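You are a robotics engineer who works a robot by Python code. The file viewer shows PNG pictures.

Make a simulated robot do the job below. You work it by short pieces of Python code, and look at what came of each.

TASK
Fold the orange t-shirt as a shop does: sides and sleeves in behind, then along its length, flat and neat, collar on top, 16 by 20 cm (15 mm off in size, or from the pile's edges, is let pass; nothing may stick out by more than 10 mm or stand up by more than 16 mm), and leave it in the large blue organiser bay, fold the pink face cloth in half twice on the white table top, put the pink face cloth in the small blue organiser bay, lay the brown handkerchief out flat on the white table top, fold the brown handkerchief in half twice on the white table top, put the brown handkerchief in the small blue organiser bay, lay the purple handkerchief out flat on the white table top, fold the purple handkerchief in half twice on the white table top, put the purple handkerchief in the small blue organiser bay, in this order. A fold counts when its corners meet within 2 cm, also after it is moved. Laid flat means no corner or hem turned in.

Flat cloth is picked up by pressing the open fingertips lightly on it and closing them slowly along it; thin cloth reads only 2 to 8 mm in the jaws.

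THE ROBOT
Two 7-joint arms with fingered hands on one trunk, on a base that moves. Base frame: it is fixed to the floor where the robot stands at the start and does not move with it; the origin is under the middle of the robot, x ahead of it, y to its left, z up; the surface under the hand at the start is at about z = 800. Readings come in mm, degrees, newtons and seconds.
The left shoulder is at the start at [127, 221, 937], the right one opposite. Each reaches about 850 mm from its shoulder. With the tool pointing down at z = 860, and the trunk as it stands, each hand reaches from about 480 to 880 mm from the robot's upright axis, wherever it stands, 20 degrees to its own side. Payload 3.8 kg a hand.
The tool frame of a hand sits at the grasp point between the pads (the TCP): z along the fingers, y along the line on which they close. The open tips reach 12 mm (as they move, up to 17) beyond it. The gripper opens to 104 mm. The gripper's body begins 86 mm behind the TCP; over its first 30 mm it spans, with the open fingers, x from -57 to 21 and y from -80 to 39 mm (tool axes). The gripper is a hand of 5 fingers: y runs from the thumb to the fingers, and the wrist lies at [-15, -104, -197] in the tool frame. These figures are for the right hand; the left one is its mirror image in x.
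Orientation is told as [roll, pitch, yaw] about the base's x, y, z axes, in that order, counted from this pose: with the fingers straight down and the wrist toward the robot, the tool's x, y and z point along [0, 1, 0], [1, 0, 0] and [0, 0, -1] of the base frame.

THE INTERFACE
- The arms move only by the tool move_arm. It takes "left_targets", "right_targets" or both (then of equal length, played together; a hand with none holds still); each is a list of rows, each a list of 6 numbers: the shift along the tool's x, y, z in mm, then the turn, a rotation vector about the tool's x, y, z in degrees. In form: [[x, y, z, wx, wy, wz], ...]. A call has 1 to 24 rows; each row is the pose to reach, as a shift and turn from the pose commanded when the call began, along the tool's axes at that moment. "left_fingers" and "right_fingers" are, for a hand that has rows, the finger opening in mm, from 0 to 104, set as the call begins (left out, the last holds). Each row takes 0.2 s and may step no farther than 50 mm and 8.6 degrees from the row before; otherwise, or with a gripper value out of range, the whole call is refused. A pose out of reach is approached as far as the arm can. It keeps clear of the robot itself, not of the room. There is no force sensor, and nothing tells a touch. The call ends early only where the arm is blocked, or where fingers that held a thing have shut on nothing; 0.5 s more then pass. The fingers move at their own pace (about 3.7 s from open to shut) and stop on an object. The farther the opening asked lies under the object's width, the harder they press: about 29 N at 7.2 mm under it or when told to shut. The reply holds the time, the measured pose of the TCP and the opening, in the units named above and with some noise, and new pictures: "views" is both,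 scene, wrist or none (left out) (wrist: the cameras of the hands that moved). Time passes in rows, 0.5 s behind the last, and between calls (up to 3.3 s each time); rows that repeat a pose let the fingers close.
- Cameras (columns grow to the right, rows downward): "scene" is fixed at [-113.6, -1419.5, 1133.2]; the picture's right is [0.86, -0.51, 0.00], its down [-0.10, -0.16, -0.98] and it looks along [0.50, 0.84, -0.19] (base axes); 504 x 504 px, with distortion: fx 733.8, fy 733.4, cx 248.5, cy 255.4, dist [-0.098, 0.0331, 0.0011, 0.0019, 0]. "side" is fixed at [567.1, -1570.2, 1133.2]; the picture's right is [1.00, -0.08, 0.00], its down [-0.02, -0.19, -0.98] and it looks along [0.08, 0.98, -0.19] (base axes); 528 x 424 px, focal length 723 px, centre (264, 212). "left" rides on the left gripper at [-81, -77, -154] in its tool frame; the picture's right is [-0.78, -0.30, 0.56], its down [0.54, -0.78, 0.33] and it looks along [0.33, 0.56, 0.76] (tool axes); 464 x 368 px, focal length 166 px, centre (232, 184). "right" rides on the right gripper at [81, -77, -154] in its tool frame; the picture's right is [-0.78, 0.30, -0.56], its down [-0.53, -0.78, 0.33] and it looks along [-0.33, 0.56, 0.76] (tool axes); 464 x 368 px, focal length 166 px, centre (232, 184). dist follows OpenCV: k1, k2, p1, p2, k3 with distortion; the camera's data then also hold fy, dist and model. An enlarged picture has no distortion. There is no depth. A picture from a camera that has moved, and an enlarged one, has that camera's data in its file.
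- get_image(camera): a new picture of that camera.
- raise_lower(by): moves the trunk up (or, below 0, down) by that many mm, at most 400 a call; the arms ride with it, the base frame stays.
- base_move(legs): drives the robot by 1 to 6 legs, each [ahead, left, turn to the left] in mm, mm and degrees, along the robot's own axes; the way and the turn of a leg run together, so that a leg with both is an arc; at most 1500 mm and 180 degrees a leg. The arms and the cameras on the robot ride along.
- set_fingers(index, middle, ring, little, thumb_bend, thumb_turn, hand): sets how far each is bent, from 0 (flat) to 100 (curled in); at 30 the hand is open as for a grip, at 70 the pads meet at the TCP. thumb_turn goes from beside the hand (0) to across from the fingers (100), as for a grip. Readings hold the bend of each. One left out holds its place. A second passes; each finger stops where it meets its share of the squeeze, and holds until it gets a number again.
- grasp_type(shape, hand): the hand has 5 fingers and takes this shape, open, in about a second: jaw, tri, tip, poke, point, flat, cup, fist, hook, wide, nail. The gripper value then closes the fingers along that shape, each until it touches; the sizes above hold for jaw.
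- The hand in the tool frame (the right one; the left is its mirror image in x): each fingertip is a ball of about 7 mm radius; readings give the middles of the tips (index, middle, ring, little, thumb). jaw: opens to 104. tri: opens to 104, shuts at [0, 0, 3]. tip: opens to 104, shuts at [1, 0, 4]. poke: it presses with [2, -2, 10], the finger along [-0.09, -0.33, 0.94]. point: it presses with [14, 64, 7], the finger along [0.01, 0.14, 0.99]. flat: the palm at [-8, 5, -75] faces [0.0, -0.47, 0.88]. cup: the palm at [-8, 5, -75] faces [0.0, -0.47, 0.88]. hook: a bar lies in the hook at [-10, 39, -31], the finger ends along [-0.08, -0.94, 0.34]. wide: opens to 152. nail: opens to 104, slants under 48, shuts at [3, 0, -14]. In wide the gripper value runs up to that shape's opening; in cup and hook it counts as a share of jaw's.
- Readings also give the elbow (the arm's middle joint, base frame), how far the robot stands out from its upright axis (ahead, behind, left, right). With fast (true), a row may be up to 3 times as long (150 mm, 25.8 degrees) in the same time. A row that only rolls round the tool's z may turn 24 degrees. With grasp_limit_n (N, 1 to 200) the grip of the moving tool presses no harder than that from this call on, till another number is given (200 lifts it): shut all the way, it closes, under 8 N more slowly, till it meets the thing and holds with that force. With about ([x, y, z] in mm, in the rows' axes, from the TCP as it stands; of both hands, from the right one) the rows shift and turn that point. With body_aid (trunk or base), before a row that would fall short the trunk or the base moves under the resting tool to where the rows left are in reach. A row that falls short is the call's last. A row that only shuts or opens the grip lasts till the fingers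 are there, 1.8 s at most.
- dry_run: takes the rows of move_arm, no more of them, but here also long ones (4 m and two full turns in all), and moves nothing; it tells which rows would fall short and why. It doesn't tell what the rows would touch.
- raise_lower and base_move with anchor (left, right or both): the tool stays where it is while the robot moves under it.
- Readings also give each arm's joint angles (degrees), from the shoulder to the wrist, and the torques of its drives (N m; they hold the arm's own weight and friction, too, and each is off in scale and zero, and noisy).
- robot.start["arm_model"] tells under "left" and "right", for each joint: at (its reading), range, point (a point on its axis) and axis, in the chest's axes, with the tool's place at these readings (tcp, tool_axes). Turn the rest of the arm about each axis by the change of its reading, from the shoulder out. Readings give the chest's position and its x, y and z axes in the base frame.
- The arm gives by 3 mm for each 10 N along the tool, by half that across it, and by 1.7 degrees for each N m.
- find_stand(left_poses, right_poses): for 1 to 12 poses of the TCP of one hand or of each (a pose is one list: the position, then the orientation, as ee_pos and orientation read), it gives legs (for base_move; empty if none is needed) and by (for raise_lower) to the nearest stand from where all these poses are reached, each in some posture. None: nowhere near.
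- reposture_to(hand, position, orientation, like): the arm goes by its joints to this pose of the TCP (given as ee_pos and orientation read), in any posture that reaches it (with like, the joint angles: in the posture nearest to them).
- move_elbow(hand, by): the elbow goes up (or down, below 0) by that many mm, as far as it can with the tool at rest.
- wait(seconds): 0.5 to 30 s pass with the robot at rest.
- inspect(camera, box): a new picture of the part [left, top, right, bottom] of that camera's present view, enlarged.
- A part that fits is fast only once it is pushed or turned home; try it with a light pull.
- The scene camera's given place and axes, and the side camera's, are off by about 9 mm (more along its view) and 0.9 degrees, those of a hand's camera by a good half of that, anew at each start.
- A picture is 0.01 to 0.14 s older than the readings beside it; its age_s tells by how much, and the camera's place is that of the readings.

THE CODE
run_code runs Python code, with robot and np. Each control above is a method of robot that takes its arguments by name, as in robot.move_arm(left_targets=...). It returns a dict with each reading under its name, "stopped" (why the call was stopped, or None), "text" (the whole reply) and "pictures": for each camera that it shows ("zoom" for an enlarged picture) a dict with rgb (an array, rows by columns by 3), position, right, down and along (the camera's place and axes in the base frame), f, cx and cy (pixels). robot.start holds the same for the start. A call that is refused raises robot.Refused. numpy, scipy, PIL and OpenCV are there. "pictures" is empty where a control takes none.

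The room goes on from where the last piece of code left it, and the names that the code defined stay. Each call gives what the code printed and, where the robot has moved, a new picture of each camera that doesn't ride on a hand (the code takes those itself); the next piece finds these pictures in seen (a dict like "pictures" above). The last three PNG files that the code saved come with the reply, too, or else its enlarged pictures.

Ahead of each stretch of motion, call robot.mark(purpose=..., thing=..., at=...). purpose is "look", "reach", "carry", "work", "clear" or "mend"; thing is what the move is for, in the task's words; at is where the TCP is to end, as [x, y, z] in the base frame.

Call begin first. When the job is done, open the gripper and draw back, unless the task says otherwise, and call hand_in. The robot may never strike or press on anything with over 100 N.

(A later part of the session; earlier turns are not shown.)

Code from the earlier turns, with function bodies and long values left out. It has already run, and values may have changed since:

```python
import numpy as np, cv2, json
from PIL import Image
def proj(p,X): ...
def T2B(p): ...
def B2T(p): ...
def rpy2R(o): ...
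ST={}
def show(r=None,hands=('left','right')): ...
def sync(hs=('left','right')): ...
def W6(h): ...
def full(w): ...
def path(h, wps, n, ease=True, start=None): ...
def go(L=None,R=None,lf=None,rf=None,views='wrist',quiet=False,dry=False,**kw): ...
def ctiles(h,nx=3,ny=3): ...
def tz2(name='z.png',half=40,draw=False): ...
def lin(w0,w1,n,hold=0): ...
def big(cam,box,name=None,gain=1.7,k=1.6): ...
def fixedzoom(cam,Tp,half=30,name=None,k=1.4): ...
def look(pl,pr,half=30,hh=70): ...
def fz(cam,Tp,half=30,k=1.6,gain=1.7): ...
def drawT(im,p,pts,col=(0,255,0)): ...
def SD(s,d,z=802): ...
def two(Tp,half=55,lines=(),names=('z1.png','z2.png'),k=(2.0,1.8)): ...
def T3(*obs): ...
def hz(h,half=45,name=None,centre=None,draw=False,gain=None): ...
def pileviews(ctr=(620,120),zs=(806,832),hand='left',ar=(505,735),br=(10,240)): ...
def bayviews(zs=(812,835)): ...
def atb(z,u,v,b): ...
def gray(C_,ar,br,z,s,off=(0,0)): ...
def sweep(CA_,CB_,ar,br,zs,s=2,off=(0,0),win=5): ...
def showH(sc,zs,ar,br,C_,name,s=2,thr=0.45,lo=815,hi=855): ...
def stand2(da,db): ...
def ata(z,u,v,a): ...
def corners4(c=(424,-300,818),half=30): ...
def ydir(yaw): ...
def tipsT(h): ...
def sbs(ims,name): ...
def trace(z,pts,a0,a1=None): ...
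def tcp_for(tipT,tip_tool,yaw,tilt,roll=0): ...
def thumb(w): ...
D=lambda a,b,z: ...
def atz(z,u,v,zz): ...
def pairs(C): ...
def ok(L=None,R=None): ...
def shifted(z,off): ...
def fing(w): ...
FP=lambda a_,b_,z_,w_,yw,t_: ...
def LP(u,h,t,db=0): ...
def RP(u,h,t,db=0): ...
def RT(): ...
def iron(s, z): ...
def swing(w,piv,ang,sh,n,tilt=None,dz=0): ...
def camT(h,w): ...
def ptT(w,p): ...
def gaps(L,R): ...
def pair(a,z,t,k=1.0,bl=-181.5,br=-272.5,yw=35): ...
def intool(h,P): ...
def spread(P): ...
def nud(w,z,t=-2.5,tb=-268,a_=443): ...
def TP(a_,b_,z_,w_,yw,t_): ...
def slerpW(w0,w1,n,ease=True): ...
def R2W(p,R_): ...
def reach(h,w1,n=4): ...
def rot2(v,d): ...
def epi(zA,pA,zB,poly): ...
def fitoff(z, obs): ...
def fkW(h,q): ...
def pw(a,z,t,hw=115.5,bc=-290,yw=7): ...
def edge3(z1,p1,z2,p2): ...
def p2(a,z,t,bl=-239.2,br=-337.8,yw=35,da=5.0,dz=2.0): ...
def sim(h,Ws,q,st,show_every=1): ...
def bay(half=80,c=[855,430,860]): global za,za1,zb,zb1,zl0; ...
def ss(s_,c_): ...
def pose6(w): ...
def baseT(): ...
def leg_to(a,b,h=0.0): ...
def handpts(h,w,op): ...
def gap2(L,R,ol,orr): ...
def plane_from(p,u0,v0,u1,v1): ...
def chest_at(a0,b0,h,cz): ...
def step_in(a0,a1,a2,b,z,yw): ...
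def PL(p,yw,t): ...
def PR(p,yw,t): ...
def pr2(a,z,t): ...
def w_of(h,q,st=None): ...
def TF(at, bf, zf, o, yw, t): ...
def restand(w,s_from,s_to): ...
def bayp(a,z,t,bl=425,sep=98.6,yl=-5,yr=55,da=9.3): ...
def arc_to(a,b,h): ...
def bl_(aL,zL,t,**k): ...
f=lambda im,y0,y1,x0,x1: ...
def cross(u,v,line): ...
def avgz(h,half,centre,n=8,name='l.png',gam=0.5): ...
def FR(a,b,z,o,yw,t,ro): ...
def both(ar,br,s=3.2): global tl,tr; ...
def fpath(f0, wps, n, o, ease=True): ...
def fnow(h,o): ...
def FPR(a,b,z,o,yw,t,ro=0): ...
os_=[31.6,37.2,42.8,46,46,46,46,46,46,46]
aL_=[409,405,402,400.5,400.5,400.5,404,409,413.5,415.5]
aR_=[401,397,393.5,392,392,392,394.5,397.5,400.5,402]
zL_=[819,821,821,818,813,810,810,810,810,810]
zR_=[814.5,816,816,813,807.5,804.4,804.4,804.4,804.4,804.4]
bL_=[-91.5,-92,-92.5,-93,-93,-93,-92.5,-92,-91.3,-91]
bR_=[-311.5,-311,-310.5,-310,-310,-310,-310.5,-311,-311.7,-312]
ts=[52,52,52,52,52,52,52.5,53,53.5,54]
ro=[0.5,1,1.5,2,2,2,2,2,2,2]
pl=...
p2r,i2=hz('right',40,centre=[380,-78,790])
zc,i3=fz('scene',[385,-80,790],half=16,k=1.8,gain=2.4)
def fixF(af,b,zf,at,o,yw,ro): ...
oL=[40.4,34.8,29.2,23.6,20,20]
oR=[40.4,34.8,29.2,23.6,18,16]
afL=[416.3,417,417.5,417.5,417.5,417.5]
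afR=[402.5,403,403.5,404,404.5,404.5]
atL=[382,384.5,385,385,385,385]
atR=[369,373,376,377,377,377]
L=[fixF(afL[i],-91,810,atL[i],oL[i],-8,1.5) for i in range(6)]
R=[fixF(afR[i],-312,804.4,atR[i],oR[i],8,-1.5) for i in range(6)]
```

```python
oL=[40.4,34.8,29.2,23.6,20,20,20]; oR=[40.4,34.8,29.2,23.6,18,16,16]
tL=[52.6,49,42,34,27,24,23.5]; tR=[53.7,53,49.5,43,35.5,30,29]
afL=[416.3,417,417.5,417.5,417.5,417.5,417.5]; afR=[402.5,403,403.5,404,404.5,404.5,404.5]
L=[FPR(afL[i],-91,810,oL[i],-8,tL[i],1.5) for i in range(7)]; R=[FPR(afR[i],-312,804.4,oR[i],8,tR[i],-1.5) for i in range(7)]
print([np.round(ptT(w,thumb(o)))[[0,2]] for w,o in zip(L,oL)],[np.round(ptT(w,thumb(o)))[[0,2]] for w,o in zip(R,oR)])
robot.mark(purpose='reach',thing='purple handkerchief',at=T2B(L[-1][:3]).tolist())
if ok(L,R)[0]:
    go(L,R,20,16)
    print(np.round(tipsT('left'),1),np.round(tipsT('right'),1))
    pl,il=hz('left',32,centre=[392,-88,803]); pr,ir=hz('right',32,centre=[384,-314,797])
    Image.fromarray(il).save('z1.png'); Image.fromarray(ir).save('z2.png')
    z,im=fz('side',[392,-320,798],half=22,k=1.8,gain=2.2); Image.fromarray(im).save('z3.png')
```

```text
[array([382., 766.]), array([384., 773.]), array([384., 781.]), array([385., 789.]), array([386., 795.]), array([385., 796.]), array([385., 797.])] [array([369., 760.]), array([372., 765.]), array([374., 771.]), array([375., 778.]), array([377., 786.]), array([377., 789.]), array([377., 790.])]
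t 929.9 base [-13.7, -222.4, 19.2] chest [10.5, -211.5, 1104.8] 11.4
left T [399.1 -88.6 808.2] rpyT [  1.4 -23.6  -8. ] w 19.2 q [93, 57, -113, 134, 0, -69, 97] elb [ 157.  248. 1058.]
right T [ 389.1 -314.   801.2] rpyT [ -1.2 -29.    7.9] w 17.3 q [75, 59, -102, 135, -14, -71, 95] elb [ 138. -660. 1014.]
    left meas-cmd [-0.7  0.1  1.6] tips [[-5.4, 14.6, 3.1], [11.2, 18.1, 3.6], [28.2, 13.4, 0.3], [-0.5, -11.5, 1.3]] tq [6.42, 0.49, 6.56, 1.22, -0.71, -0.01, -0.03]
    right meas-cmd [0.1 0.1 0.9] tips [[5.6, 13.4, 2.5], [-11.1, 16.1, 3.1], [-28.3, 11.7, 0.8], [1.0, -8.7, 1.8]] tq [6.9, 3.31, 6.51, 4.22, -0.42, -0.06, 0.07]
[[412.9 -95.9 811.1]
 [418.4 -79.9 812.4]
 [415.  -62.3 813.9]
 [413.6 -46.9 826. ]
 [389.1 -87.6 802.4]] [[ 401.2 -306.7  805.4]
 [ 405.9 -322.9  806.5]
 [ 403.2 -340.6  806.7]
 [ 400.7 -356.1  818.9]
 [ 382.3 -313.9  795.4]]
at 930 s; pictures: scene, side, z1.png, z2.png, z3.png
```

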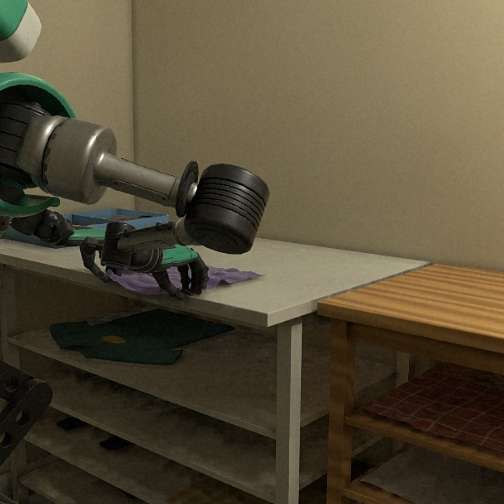

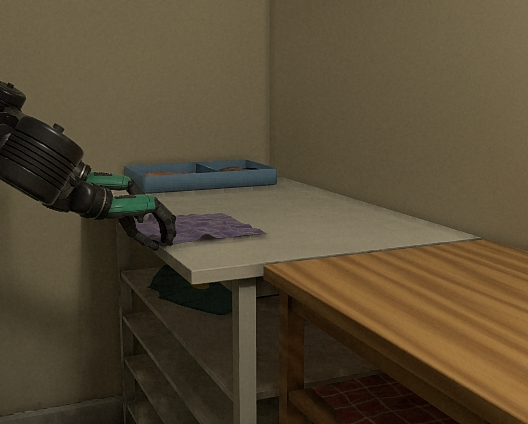

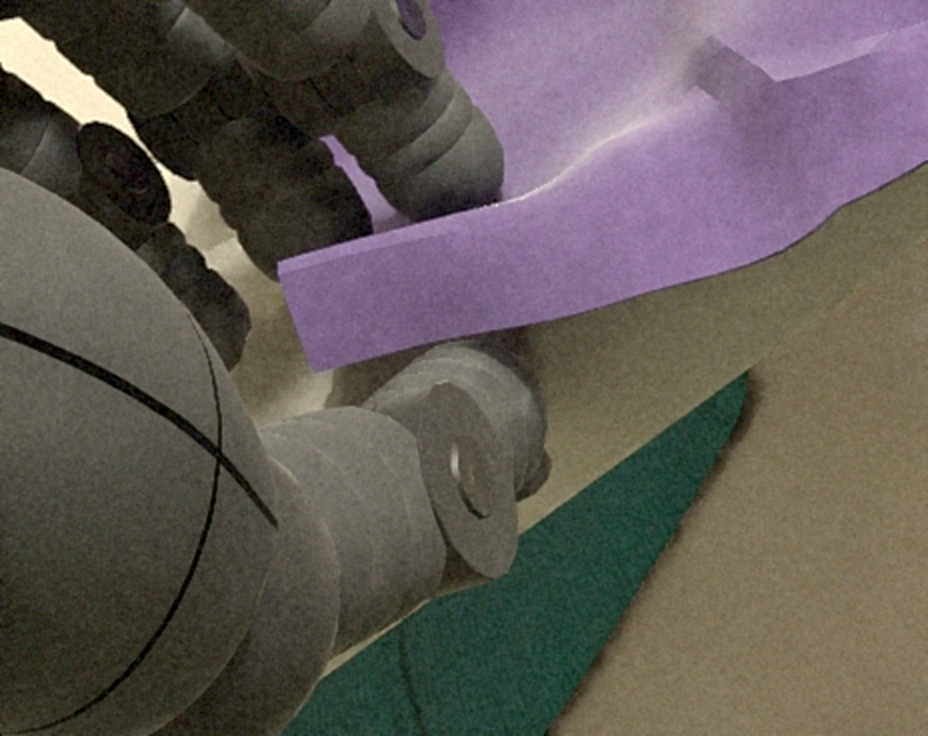

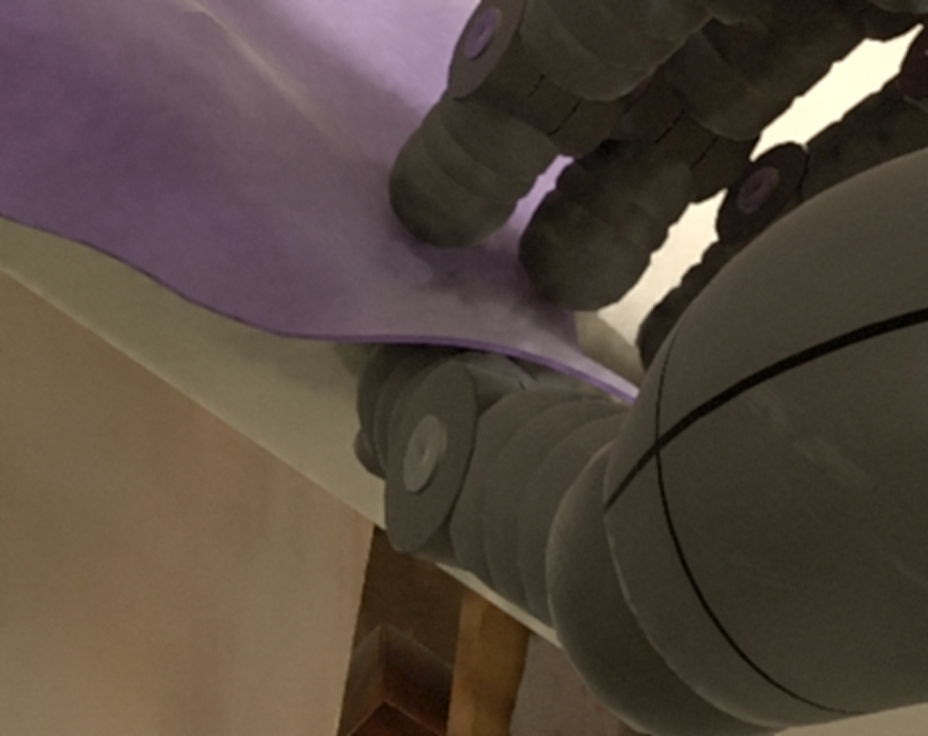

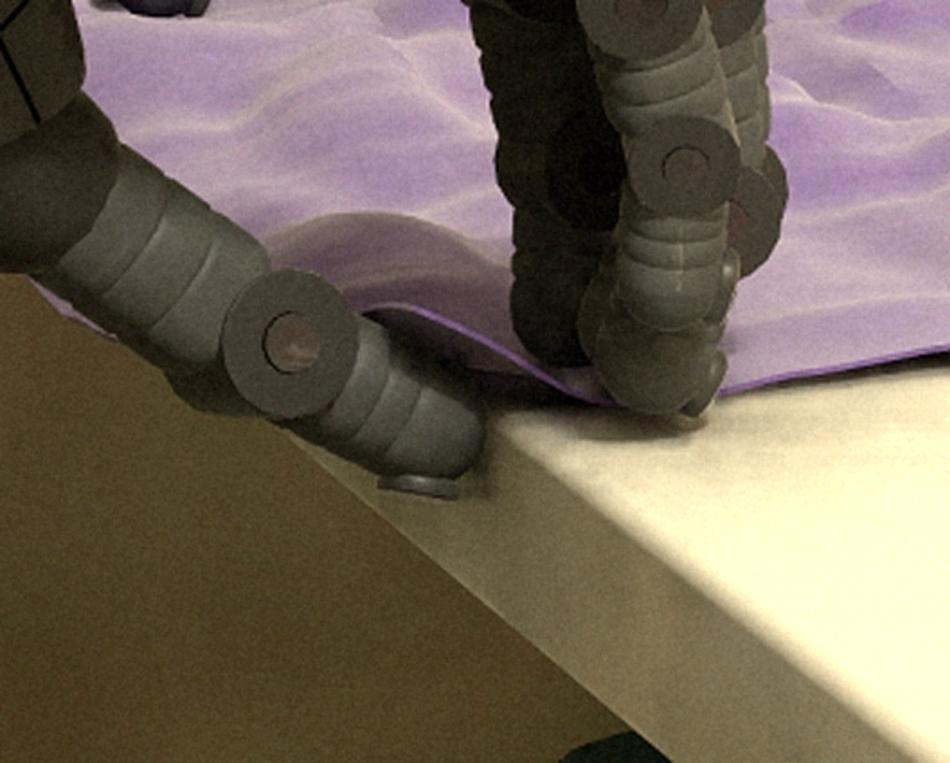

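```python
p2r,i2=hz('right',32,centre=[380,-84,806]); Image.fromarray(i2).save('z1.png')
zc,i3=fz('scene',[388,-84,802],half=14,k=1.8,gain=2.4); Image.fromarray(i3).save('z2.png')
show(robot.wait(seconds=0.5)); print(np.round(tipsT('left'),1),np.round(tipsT('right'),1))
```

```text
t 930.5 base [-13.7, -222.4, 19.2] chest [10.5, -211.4, 1104.8] 11.4
left T [399.2 -88.6 808.2] rpyT [  1.4 -23.6  -8.1] w 19.2 q [93, 57, -113, 134, 0, -69, 97] elb [ 157.  248. 1058.]
right T [ 388.8 -313.9  801.9] rpyT [ -1.2 -29.1   7.9] w 14.7 q [75, 59, -102, 135, -14, -71, 95] elb [ 138. -660. 1015.]
[[413.  -95.9 811.1]
 [417.3 -80.4 812.6]
 [412.8 -62.7 812.9]
 [411.5 -48.2 824.7]
 [387.4 -86.7 801.2]] [[ 401.3 -306.3  805.3]
 [ 404.7 -322.9  806.7]
 [ 401.3 -341.   806.3]
 [ 397.9 -355.9  818. ]
 [ 380.2 -314.6  794.1]]
at 931 s; pictures: scene, side, z1.png, z2.png
```

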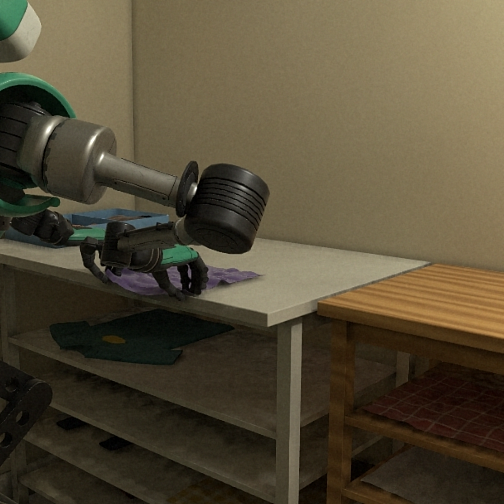

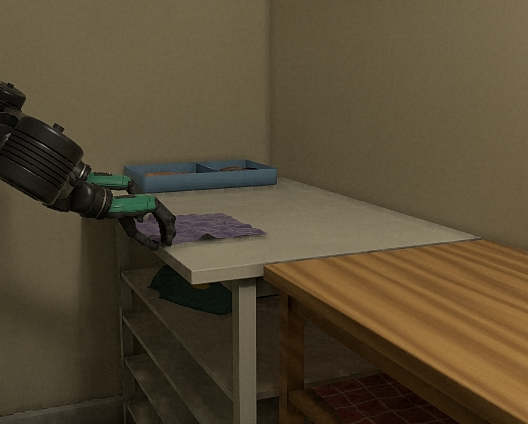

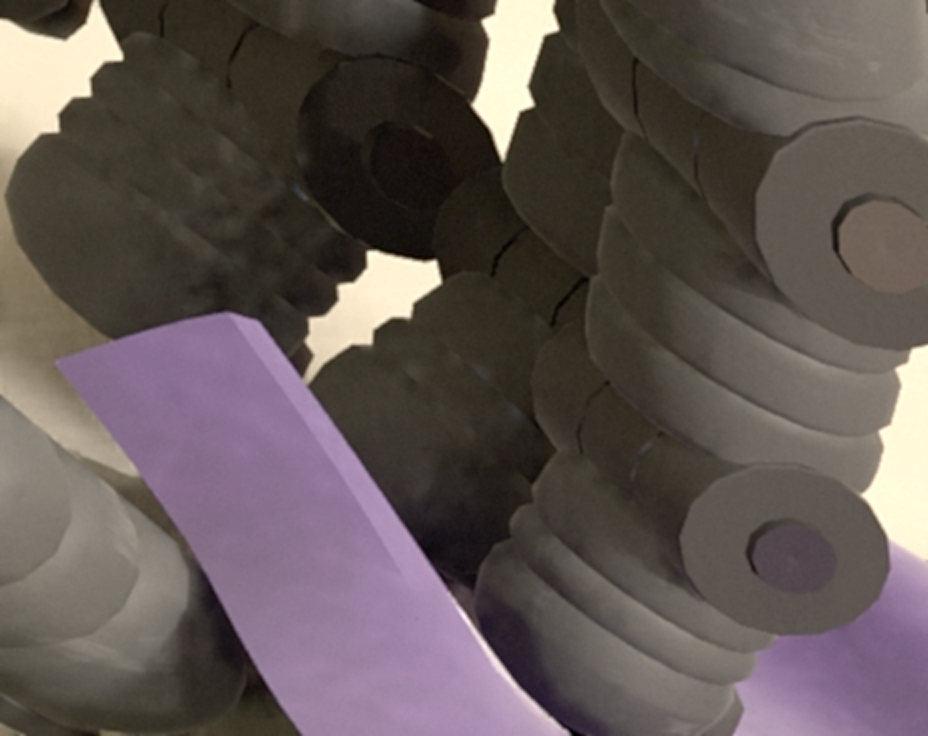

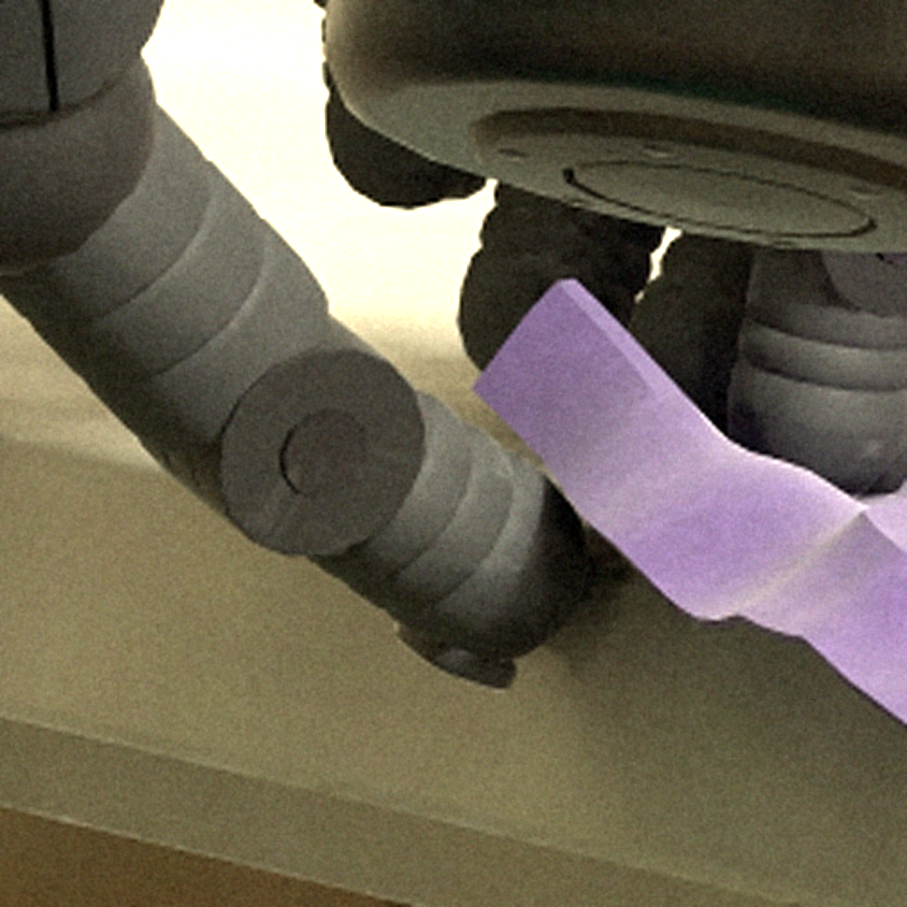

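```python
eL=TP(383.5,-89,810,3,-8,40); eR=TP(376.5,-313.5,804.5,3,8,40); print(eL,eR)
L0=W6('left'); R0_=W6('right')
fr_=[0.4,0.7,0.9,1,1,1,1]
ft=[0.3,0.6,0.85,1,1,1,1]
L=[np.r_[L0[:3]+(eL[:3]-L0[:3])*f,L0[3:]+(full(eL)[3:]-L0[3:])*g] for f,g in zip(fr_,ft)]
R=[np.r_[R0_[:3]+(eR[:3]-R0_[:3])*f,R0_[3:]+(full(eR)[3:]-R0_[3:])*g] for f,g in zip(fr_,ft)]
robot.mark(purpose='work',thing='purple handkerchief',at=T2B(L[-1][:3]).tolist())
go(L,R,0,0,grasp_limit_n=7)
pl,il=hz('left',32); pr,ir=hz('right',32)
Image.fromarray(il).save('z1.png'); Image.fromarray(ir).save('z2.png')
zc,i3=fz('scene',[388,-84,815],half=16,k=1.3,gain=2.4); z,im=fz('side',[390,-320,808],half=18,k=1.3,gain=2.2)
h_=min(i3.shape[0],im.shape[0]); Image.fromarray(np.hstack([i3[:h_],im[:h_]])).save('z3.png')
```

```text
[388.33671435 -89.98270414 818.44159267  -8.          40.
   0.        ] [ 381.42021821 -313.1114567   812.94159267    8.           40.
    0.        ]
!! clock: 932.2
left_ee_pos: [396.1, 41.7, 818.8]
left_orientation: [-0.4, -39.9, 11.3]
left_width: 0.0
left_shape: jaw
left_bend: [68.0, 71.0, 71.0, 72.0, 70.0, 100.0]
left_fingertips: [[-6.1, 5.6, 5.3], [10.9, 3.8, 5.1], [28.2, 0.0, 0.8], [43.7, 0.6, -11.4], [0.1, -5.9, 3.9]]
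left_joint angles: [85.4, 58.1, -117.6, 135.8, -29.0, -74.7, 108.4]
left_joint torques: [6.57, 1.17, 7.07, 2.45, -1.51, -0.17, -0.01]
left_elbow: [52.9, 286.0, 1035.1]
right_ee_pos: [463.6, -172.0, 812.6]
right_orientation: [0.2, -40.0, 26.7]
right_width: 6.1
right_shape: jaw
right_bend: [70.0, 70.0, 70.0, 71.0, 68.0, 100.
t 932.2 base [-13.7, -222.4, 19.2] chest [11.3, -211.3, 1104.9] 11.5
left T [388.1 -89.5 818.8] rpyT [ -0.4 -39.9  -7.7] w 0.0 q [85, 58, -118, 136, -29, -75, 108] elb [ 143.  253. 1035.]
right T [ 382.3 -313.6  812.6] rpyT [  0.2 -40.    7.7] w 6.1 q [71, 60, -106, 136, -32, -74, 103] elb [ 126. -663. 1006.]
    left meas-cmd [-0.2  0.5  0.4] tips [[-6.1, 5.6, 5.3], [10.9, 3.8, 5.1], [28.2, 0.0, 0.8], [0.1, -5.9, 3.9]] tq [6.57, 1.17, 7.07, 2.45, -1.51, -0.17, -0.01]
    right meas-cmd [ 0.9 -0.5 -0.3] tips [[6.2, 8.7, 3.1], [-10.9, 8.1, 3.0], [-27.6, 4.7, 1.1], [-0.1, -4.0, 1.3]] tq [7.58, 3.42, 7.66, 5.73, -1.27, -0.19, 0.05]
at 932 s; pictures: scene, side, z1.png, z2.png, z3.png
```

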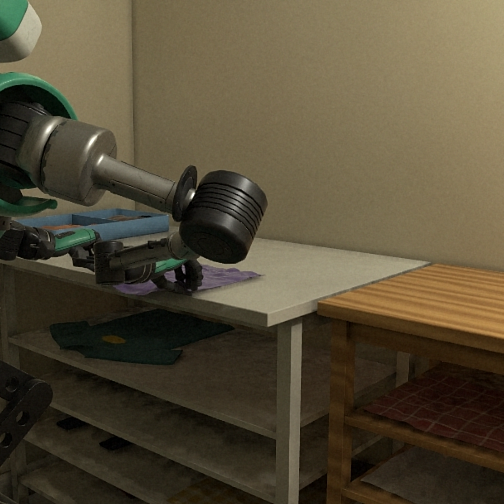

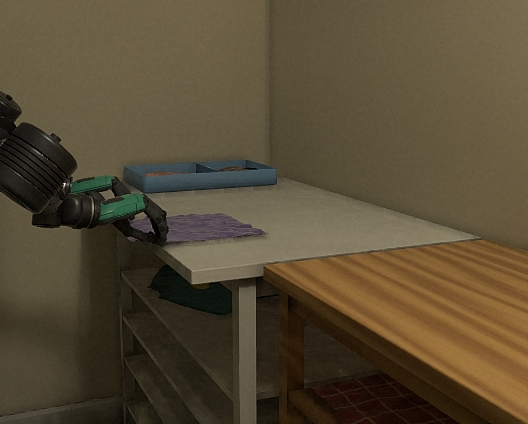

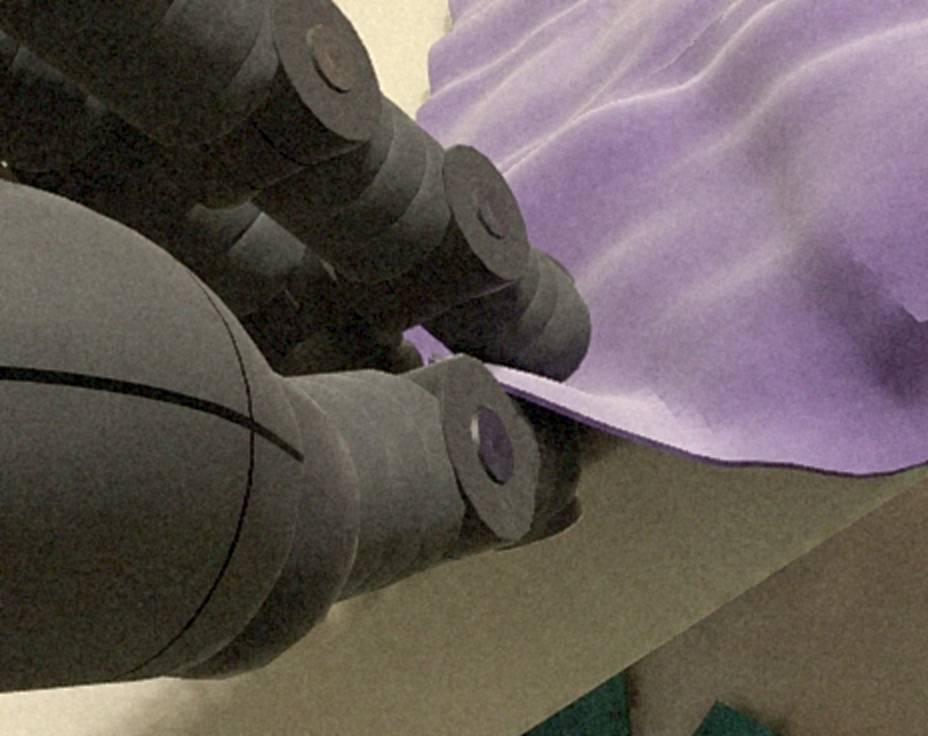

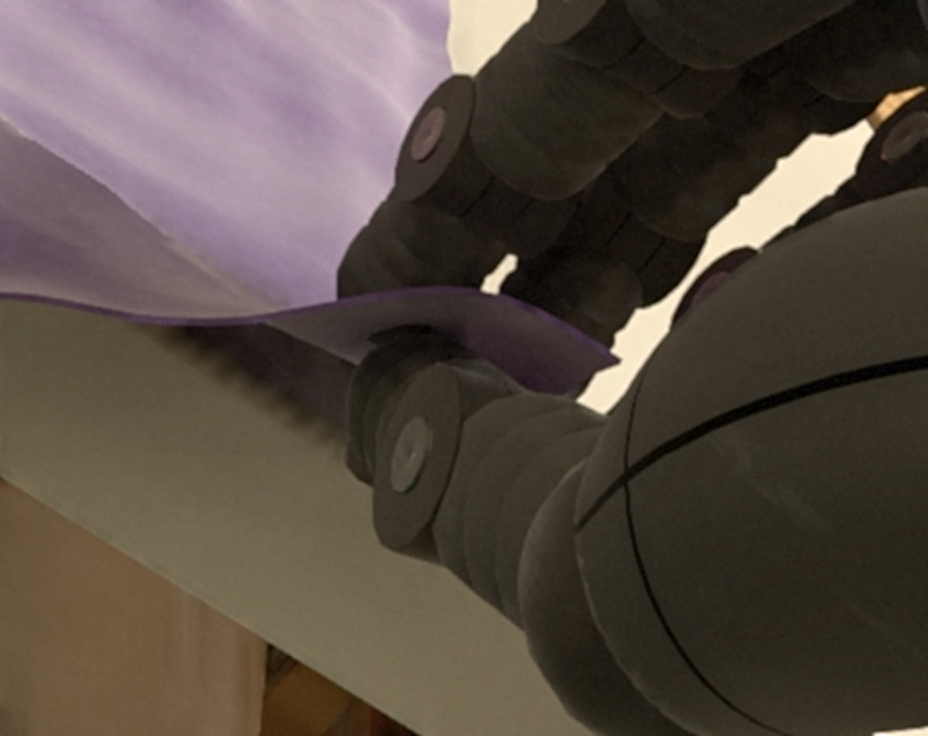

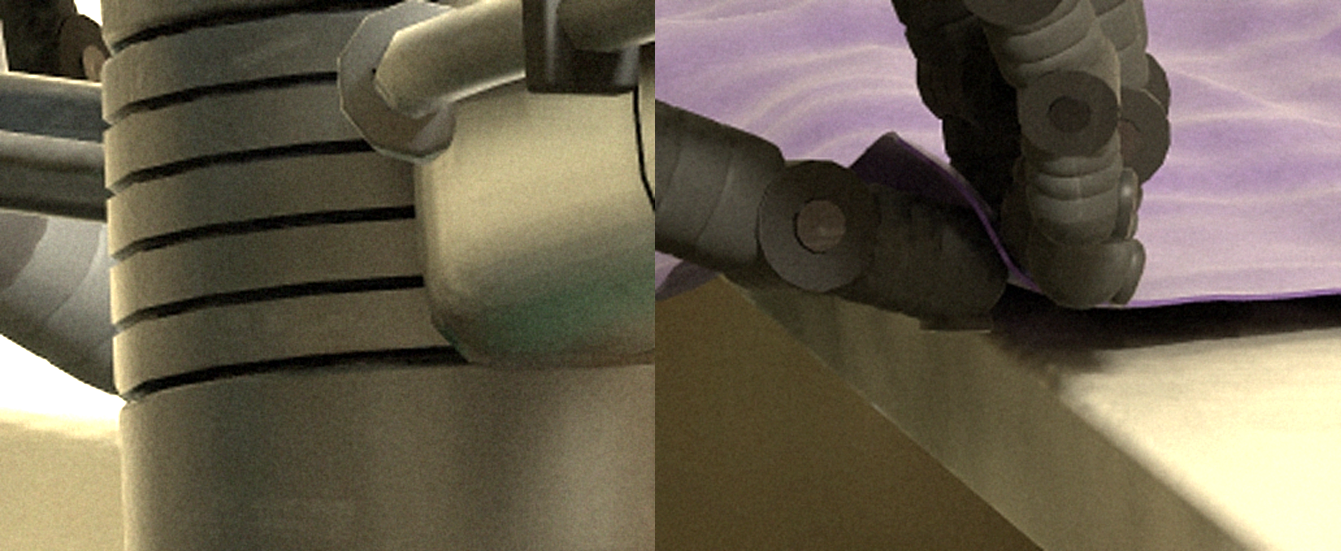

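```python
print(ST['stopped'])
p2r,i2=hz('right',30,centre=[380,-88,815]); Image.fromarray(i2).save('z1.png')
p2l,i3=hz('left',30,centre=[390,-310,815]); Image.fromarray(i3).save('z2.png')
```

```text
stopped in row 6 (left hand): the held thing left the tool; the commanded pose is now the measured one
at 932 s; pictures: z1.png, z2.png
```

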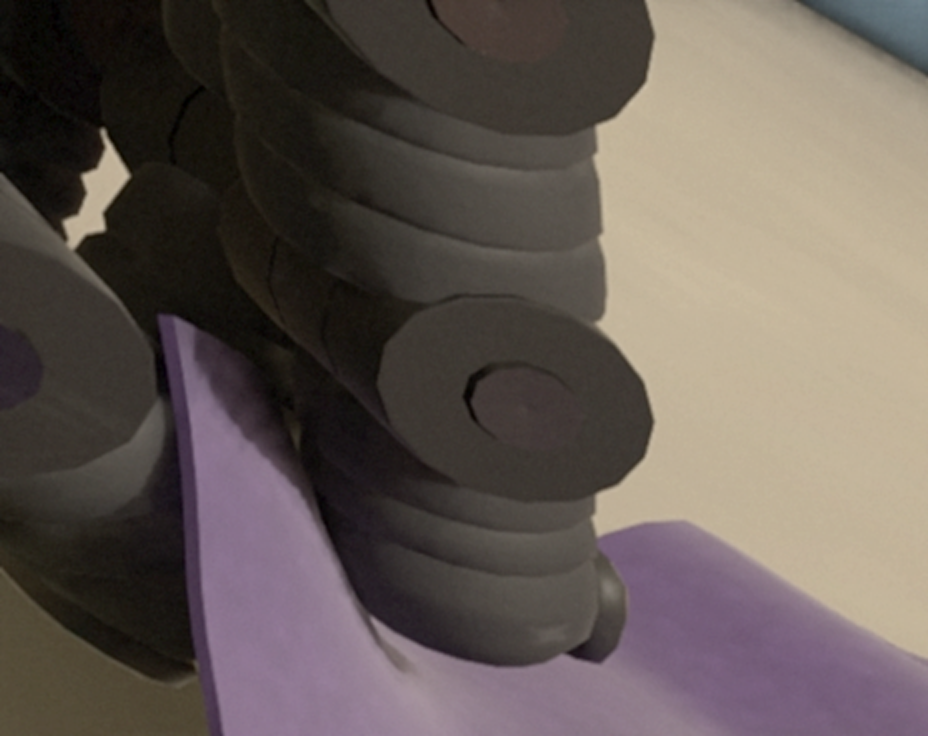

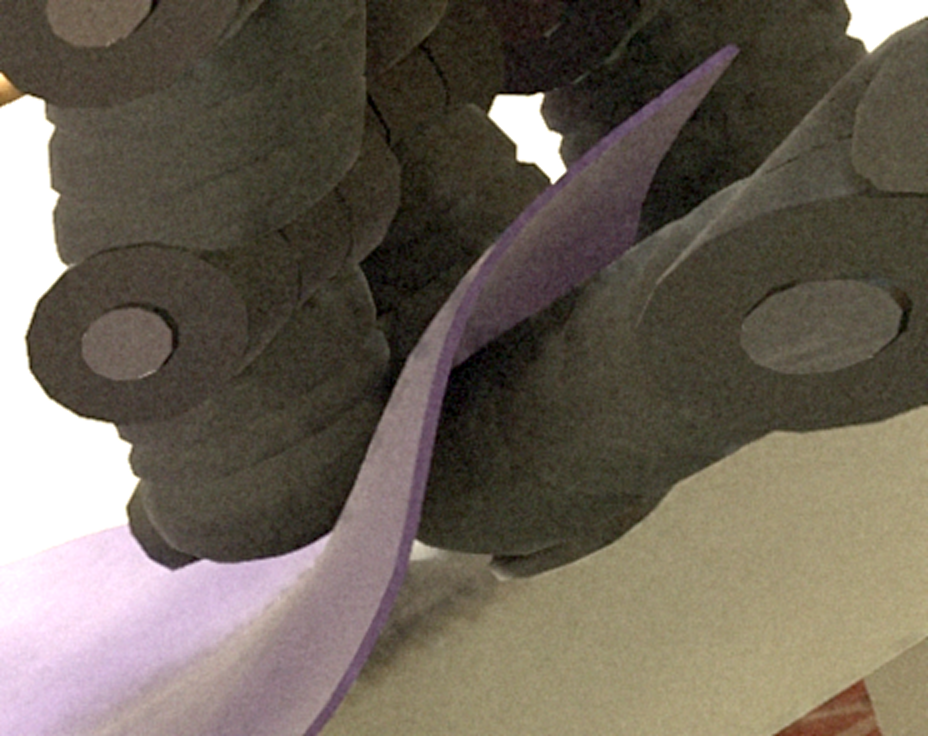

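```python
sync()
def tool_of(h,XT):
    R_=rpy2R(ST[h+'_orientation']); return np.round((T2B(XT)-np.array(ST[h+'_ee_pos']))@R_,1)
# find L-R offset from the left index tip as seen by right cam is costly; use the known one
off=np.array([10,3,4.0])
Xr=T3((pr,620/2,360/2),(shifted(p2l,off),737/2,48/2)); print('right corner tool',tool_of('right',Xr))
Xl=T3((pl,410/2,328/2),(shifted(p2r,-off),165/2,316/2)); print('left corner tool',tool_of('left',Xl))
for h,p in(('right',shifted(p2l,off)),('left',shifted(p2r,-off))):
    print(h,[np.round(2*proj(p,T2B(t))) for t in tipsT(h)[[0,1,4]]])
```

```text
[ 373.9 -322.9  826.8] [array([-2.5,  3.5]), array([-4. , -4.8])]
right corner tool [ -8.1   1.7 -17.1]
[374.3 -94.4 830.8] [array([4.1, 6. ]), array([ 7.4, -7.4])]
left corner tool [ -6.8  -2.3 -17.5]
right [array([282., 430.]), array([485., 283.]), array([566., 404.])]
left [array([501., 593.]), array([262., 445.]), array([221., 567.])]
at 932 s; pictures: none, as the robot has not moved
```

```python
def pw2(a,z,t,hw=113.5,bc=-201.5,yw=8,da=5,dz=2): return [a+da,bc+hw,z+dz,-yw,t,0],[a-da,bc-hw,z-dz,yw,t,0]
def both_path(ws,n,ease=True,**k):
    P=[pw2(*w,**k) for w in ws]; return path('left',[p[0] for p in P],n,ease),path('right',[p[1] for p in P],n,ease)
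L,R=both_path([(398,870,38),(408,915,35)],7)
print(ok(L,R)[0])
robot.mark(purpose='work',thing='purple handkerchief',at=T2B(L[-1][:3]).tolist())
go(L,R)
two([440,-200,860],half=70)
pl,il=hz('left',32); pr,ir=hz('right',32); Image.fromarray(np.hstack([il,ir])[::2,::2]).save('z3.png')
```

```text
True
t 934.2 base [-13.7, -222.4, 19.2] chest [10.7, -211.6, 1105.9] 11.4
left T [412.9 -87.6 917.5] rpyT [ -0.  -35.2  -7.9] w 0.0 q [100, 63, -107, 142, 0, -70, 95] elb [ 134.  267. 1085.]
right T [ 404.8 -314.1  912.3] rpyT [  0.1 -35.    7.8] w 6.1 q [84, 64, -92, 144, -2, -72, 89] elb [ 129. -673. 1051.]
    left meas-cmd [-0.1  0.4  0.5] tips [[-6.3, 4.7, 5.6], [10.4, 2.0, 3.9], [28.2, 0.0, 0.8], [0.1, -5.9, 3.9]] tq [6.75, -0.37, 8.35, 0.93, -1.42, -0.13, -0.01]
    right meas-cmd [ 1.8  0.9 -0.7] tips [[6.2, 8.7, 3.1], [-10.9, 8.1, 3.0], [-27.6, 4.7, 1.1], [-0.1, -4.0, 1.3]] tq [8.64, 3.03, 9.01, 3.44, -1.2, 0.05, 0.03]
at 934 s; pictures: scene, side, z1.png, z2.png, z3.png
```

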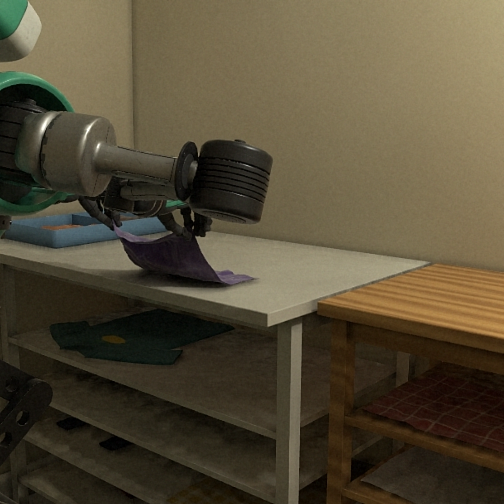

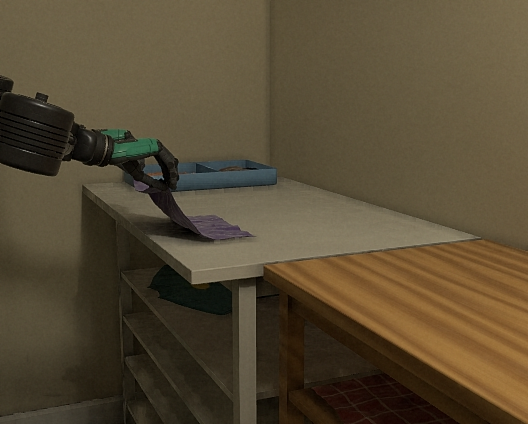

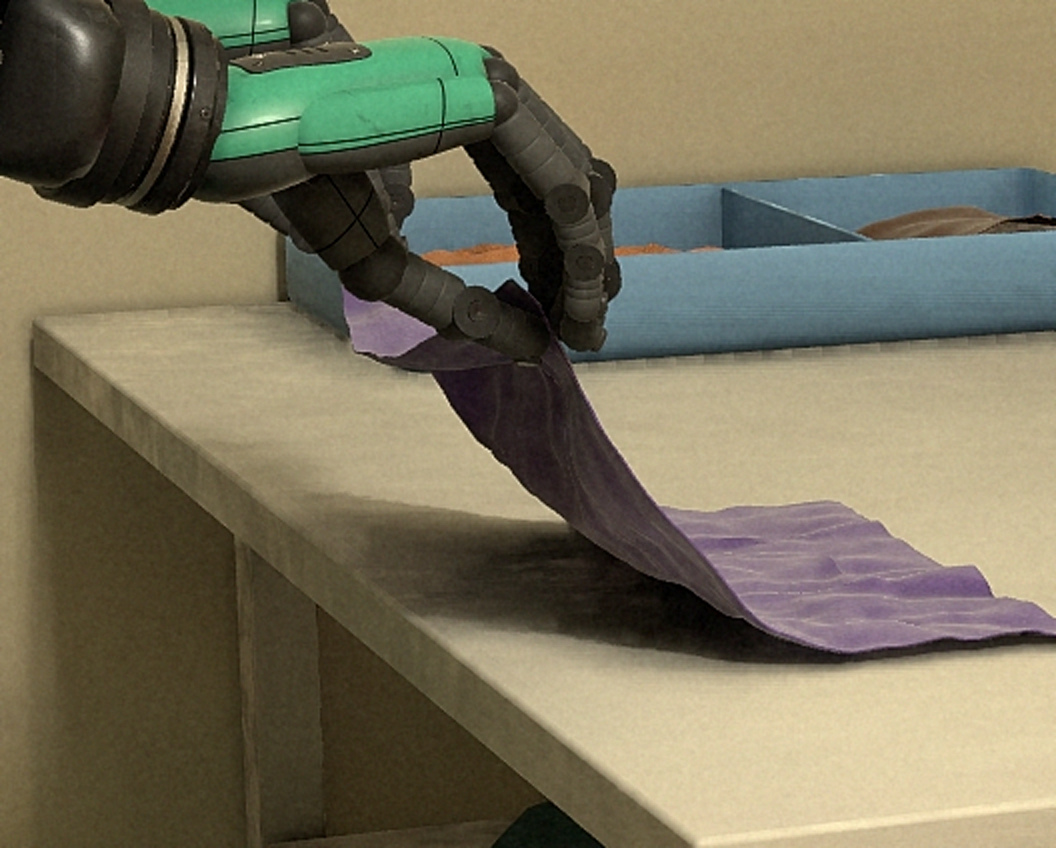

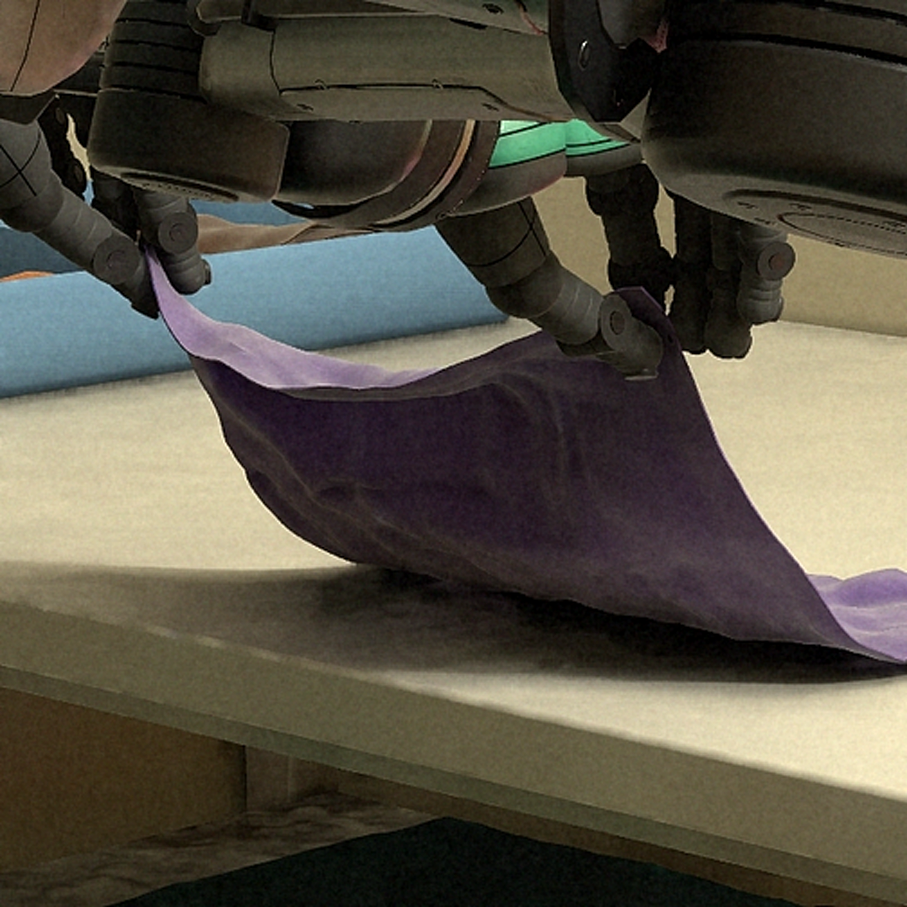

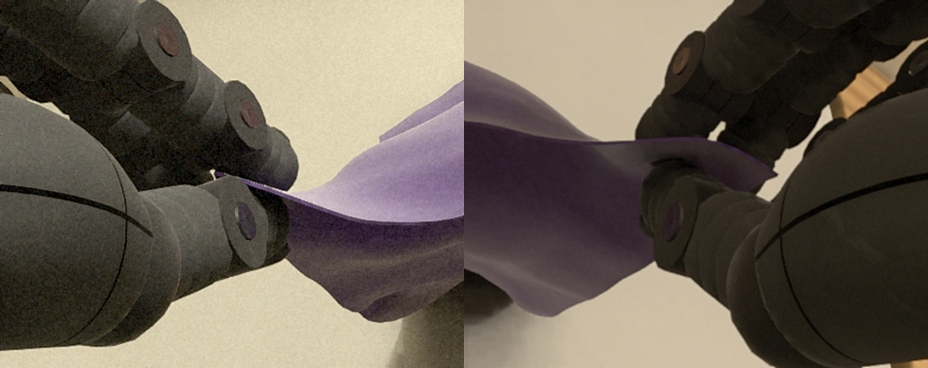

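```python
L,R=both_path([(412,990,30),(412,1052,25)],9,hw=117)
print(ok(L,R)[0])
robot.mark(purpose='work',thing='purple handkerchief',at=T2B(L[-1][:3]).tolist())
go(L,R)
zs,zc=two([430,-200,930],half=85)
pl,il=hz('left',32); pr,ir=hz('right',32); Image.fromarray(np.hstack([il,ir])[::2,::2]).save('z3.png')
```

```text
False
!! clock: 935.0
left_ee_pos: [419.4, 52.1, 926.9]
left_orientation: [-0.1, -34.5, 11.1]
left_width: 0.0
left_shape: jaw
left_bend: [68.0, 71.0, 72.0, 72.0, 70.0, 100.0]
left_fingertips: [[-6.3, 4.7, 5.6], [10.4, 2.0, 3.9], [28.2, 0.0, 0.8], [43.7, 0.6, -11.4], [0.1, -5.9, 3.9]]
left_joint angles: [101.0, 63.4, -105.2, 142.4, 3.9, -69.8, 93.4]
left_joint torques: [6.98, -0.48, 8.51, 0.96, -1.47, -0.1, 0.02]
left_elbow: [39.1, 296.0, 1089.9]
right_ee_pos: [485.0, -165.6, 912.8]
right_orientation: [0.1, -35.1, 26.8]
right_width: 6.1
right_shape: jaw
right_bend: [70.0, 70.0, 70.0, 71.0, 68.0, 100.0]

t 935.0 base [-13.7, -222.4, 19.2] chest [10.7, -211.6, 1105.9] 11.4
left T [413.5 -87.3 926.9] rpyT [ -0.1 -34.5  -7.9] w 0.0 q [101, 63, -105, 142, 4, -70, 93] elb [ 133.  267. 1090.]
right T [ 404.7 -314.5  912.8] rpyT [  0.1 -35.1   7.8] w 6.1 q [84, 64, -92, 144, -2, -72, 89] elb [ 129. -673. 1051.]
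    left meas-cmd [  -3.5   -2.8 -127.1] tips [[-6.3, 4.7, 5.6], [10.4, 2.0, 3.9], [28.2, 0.0, 0.8], [0.1, -5.9, 3.9]] tq [6.98, -0.48, 8.51, 0.96, -1.47, -0.1, 0.02]
    right meas-cmd [  -2.3    4.  -137.2] tips [[6.2, 8.7, 3.1], [-10.9, 8.1, 3.0], [-27.6, 4.7, 1.1], [-0.1, -4.0, 1.3]] tq [7.28, 2.54, 8.71, 3.39, -1.19, 0.1, 0.12]
at 935 s; pictures: scene, side, z1.png, z2.png, z3.png
```

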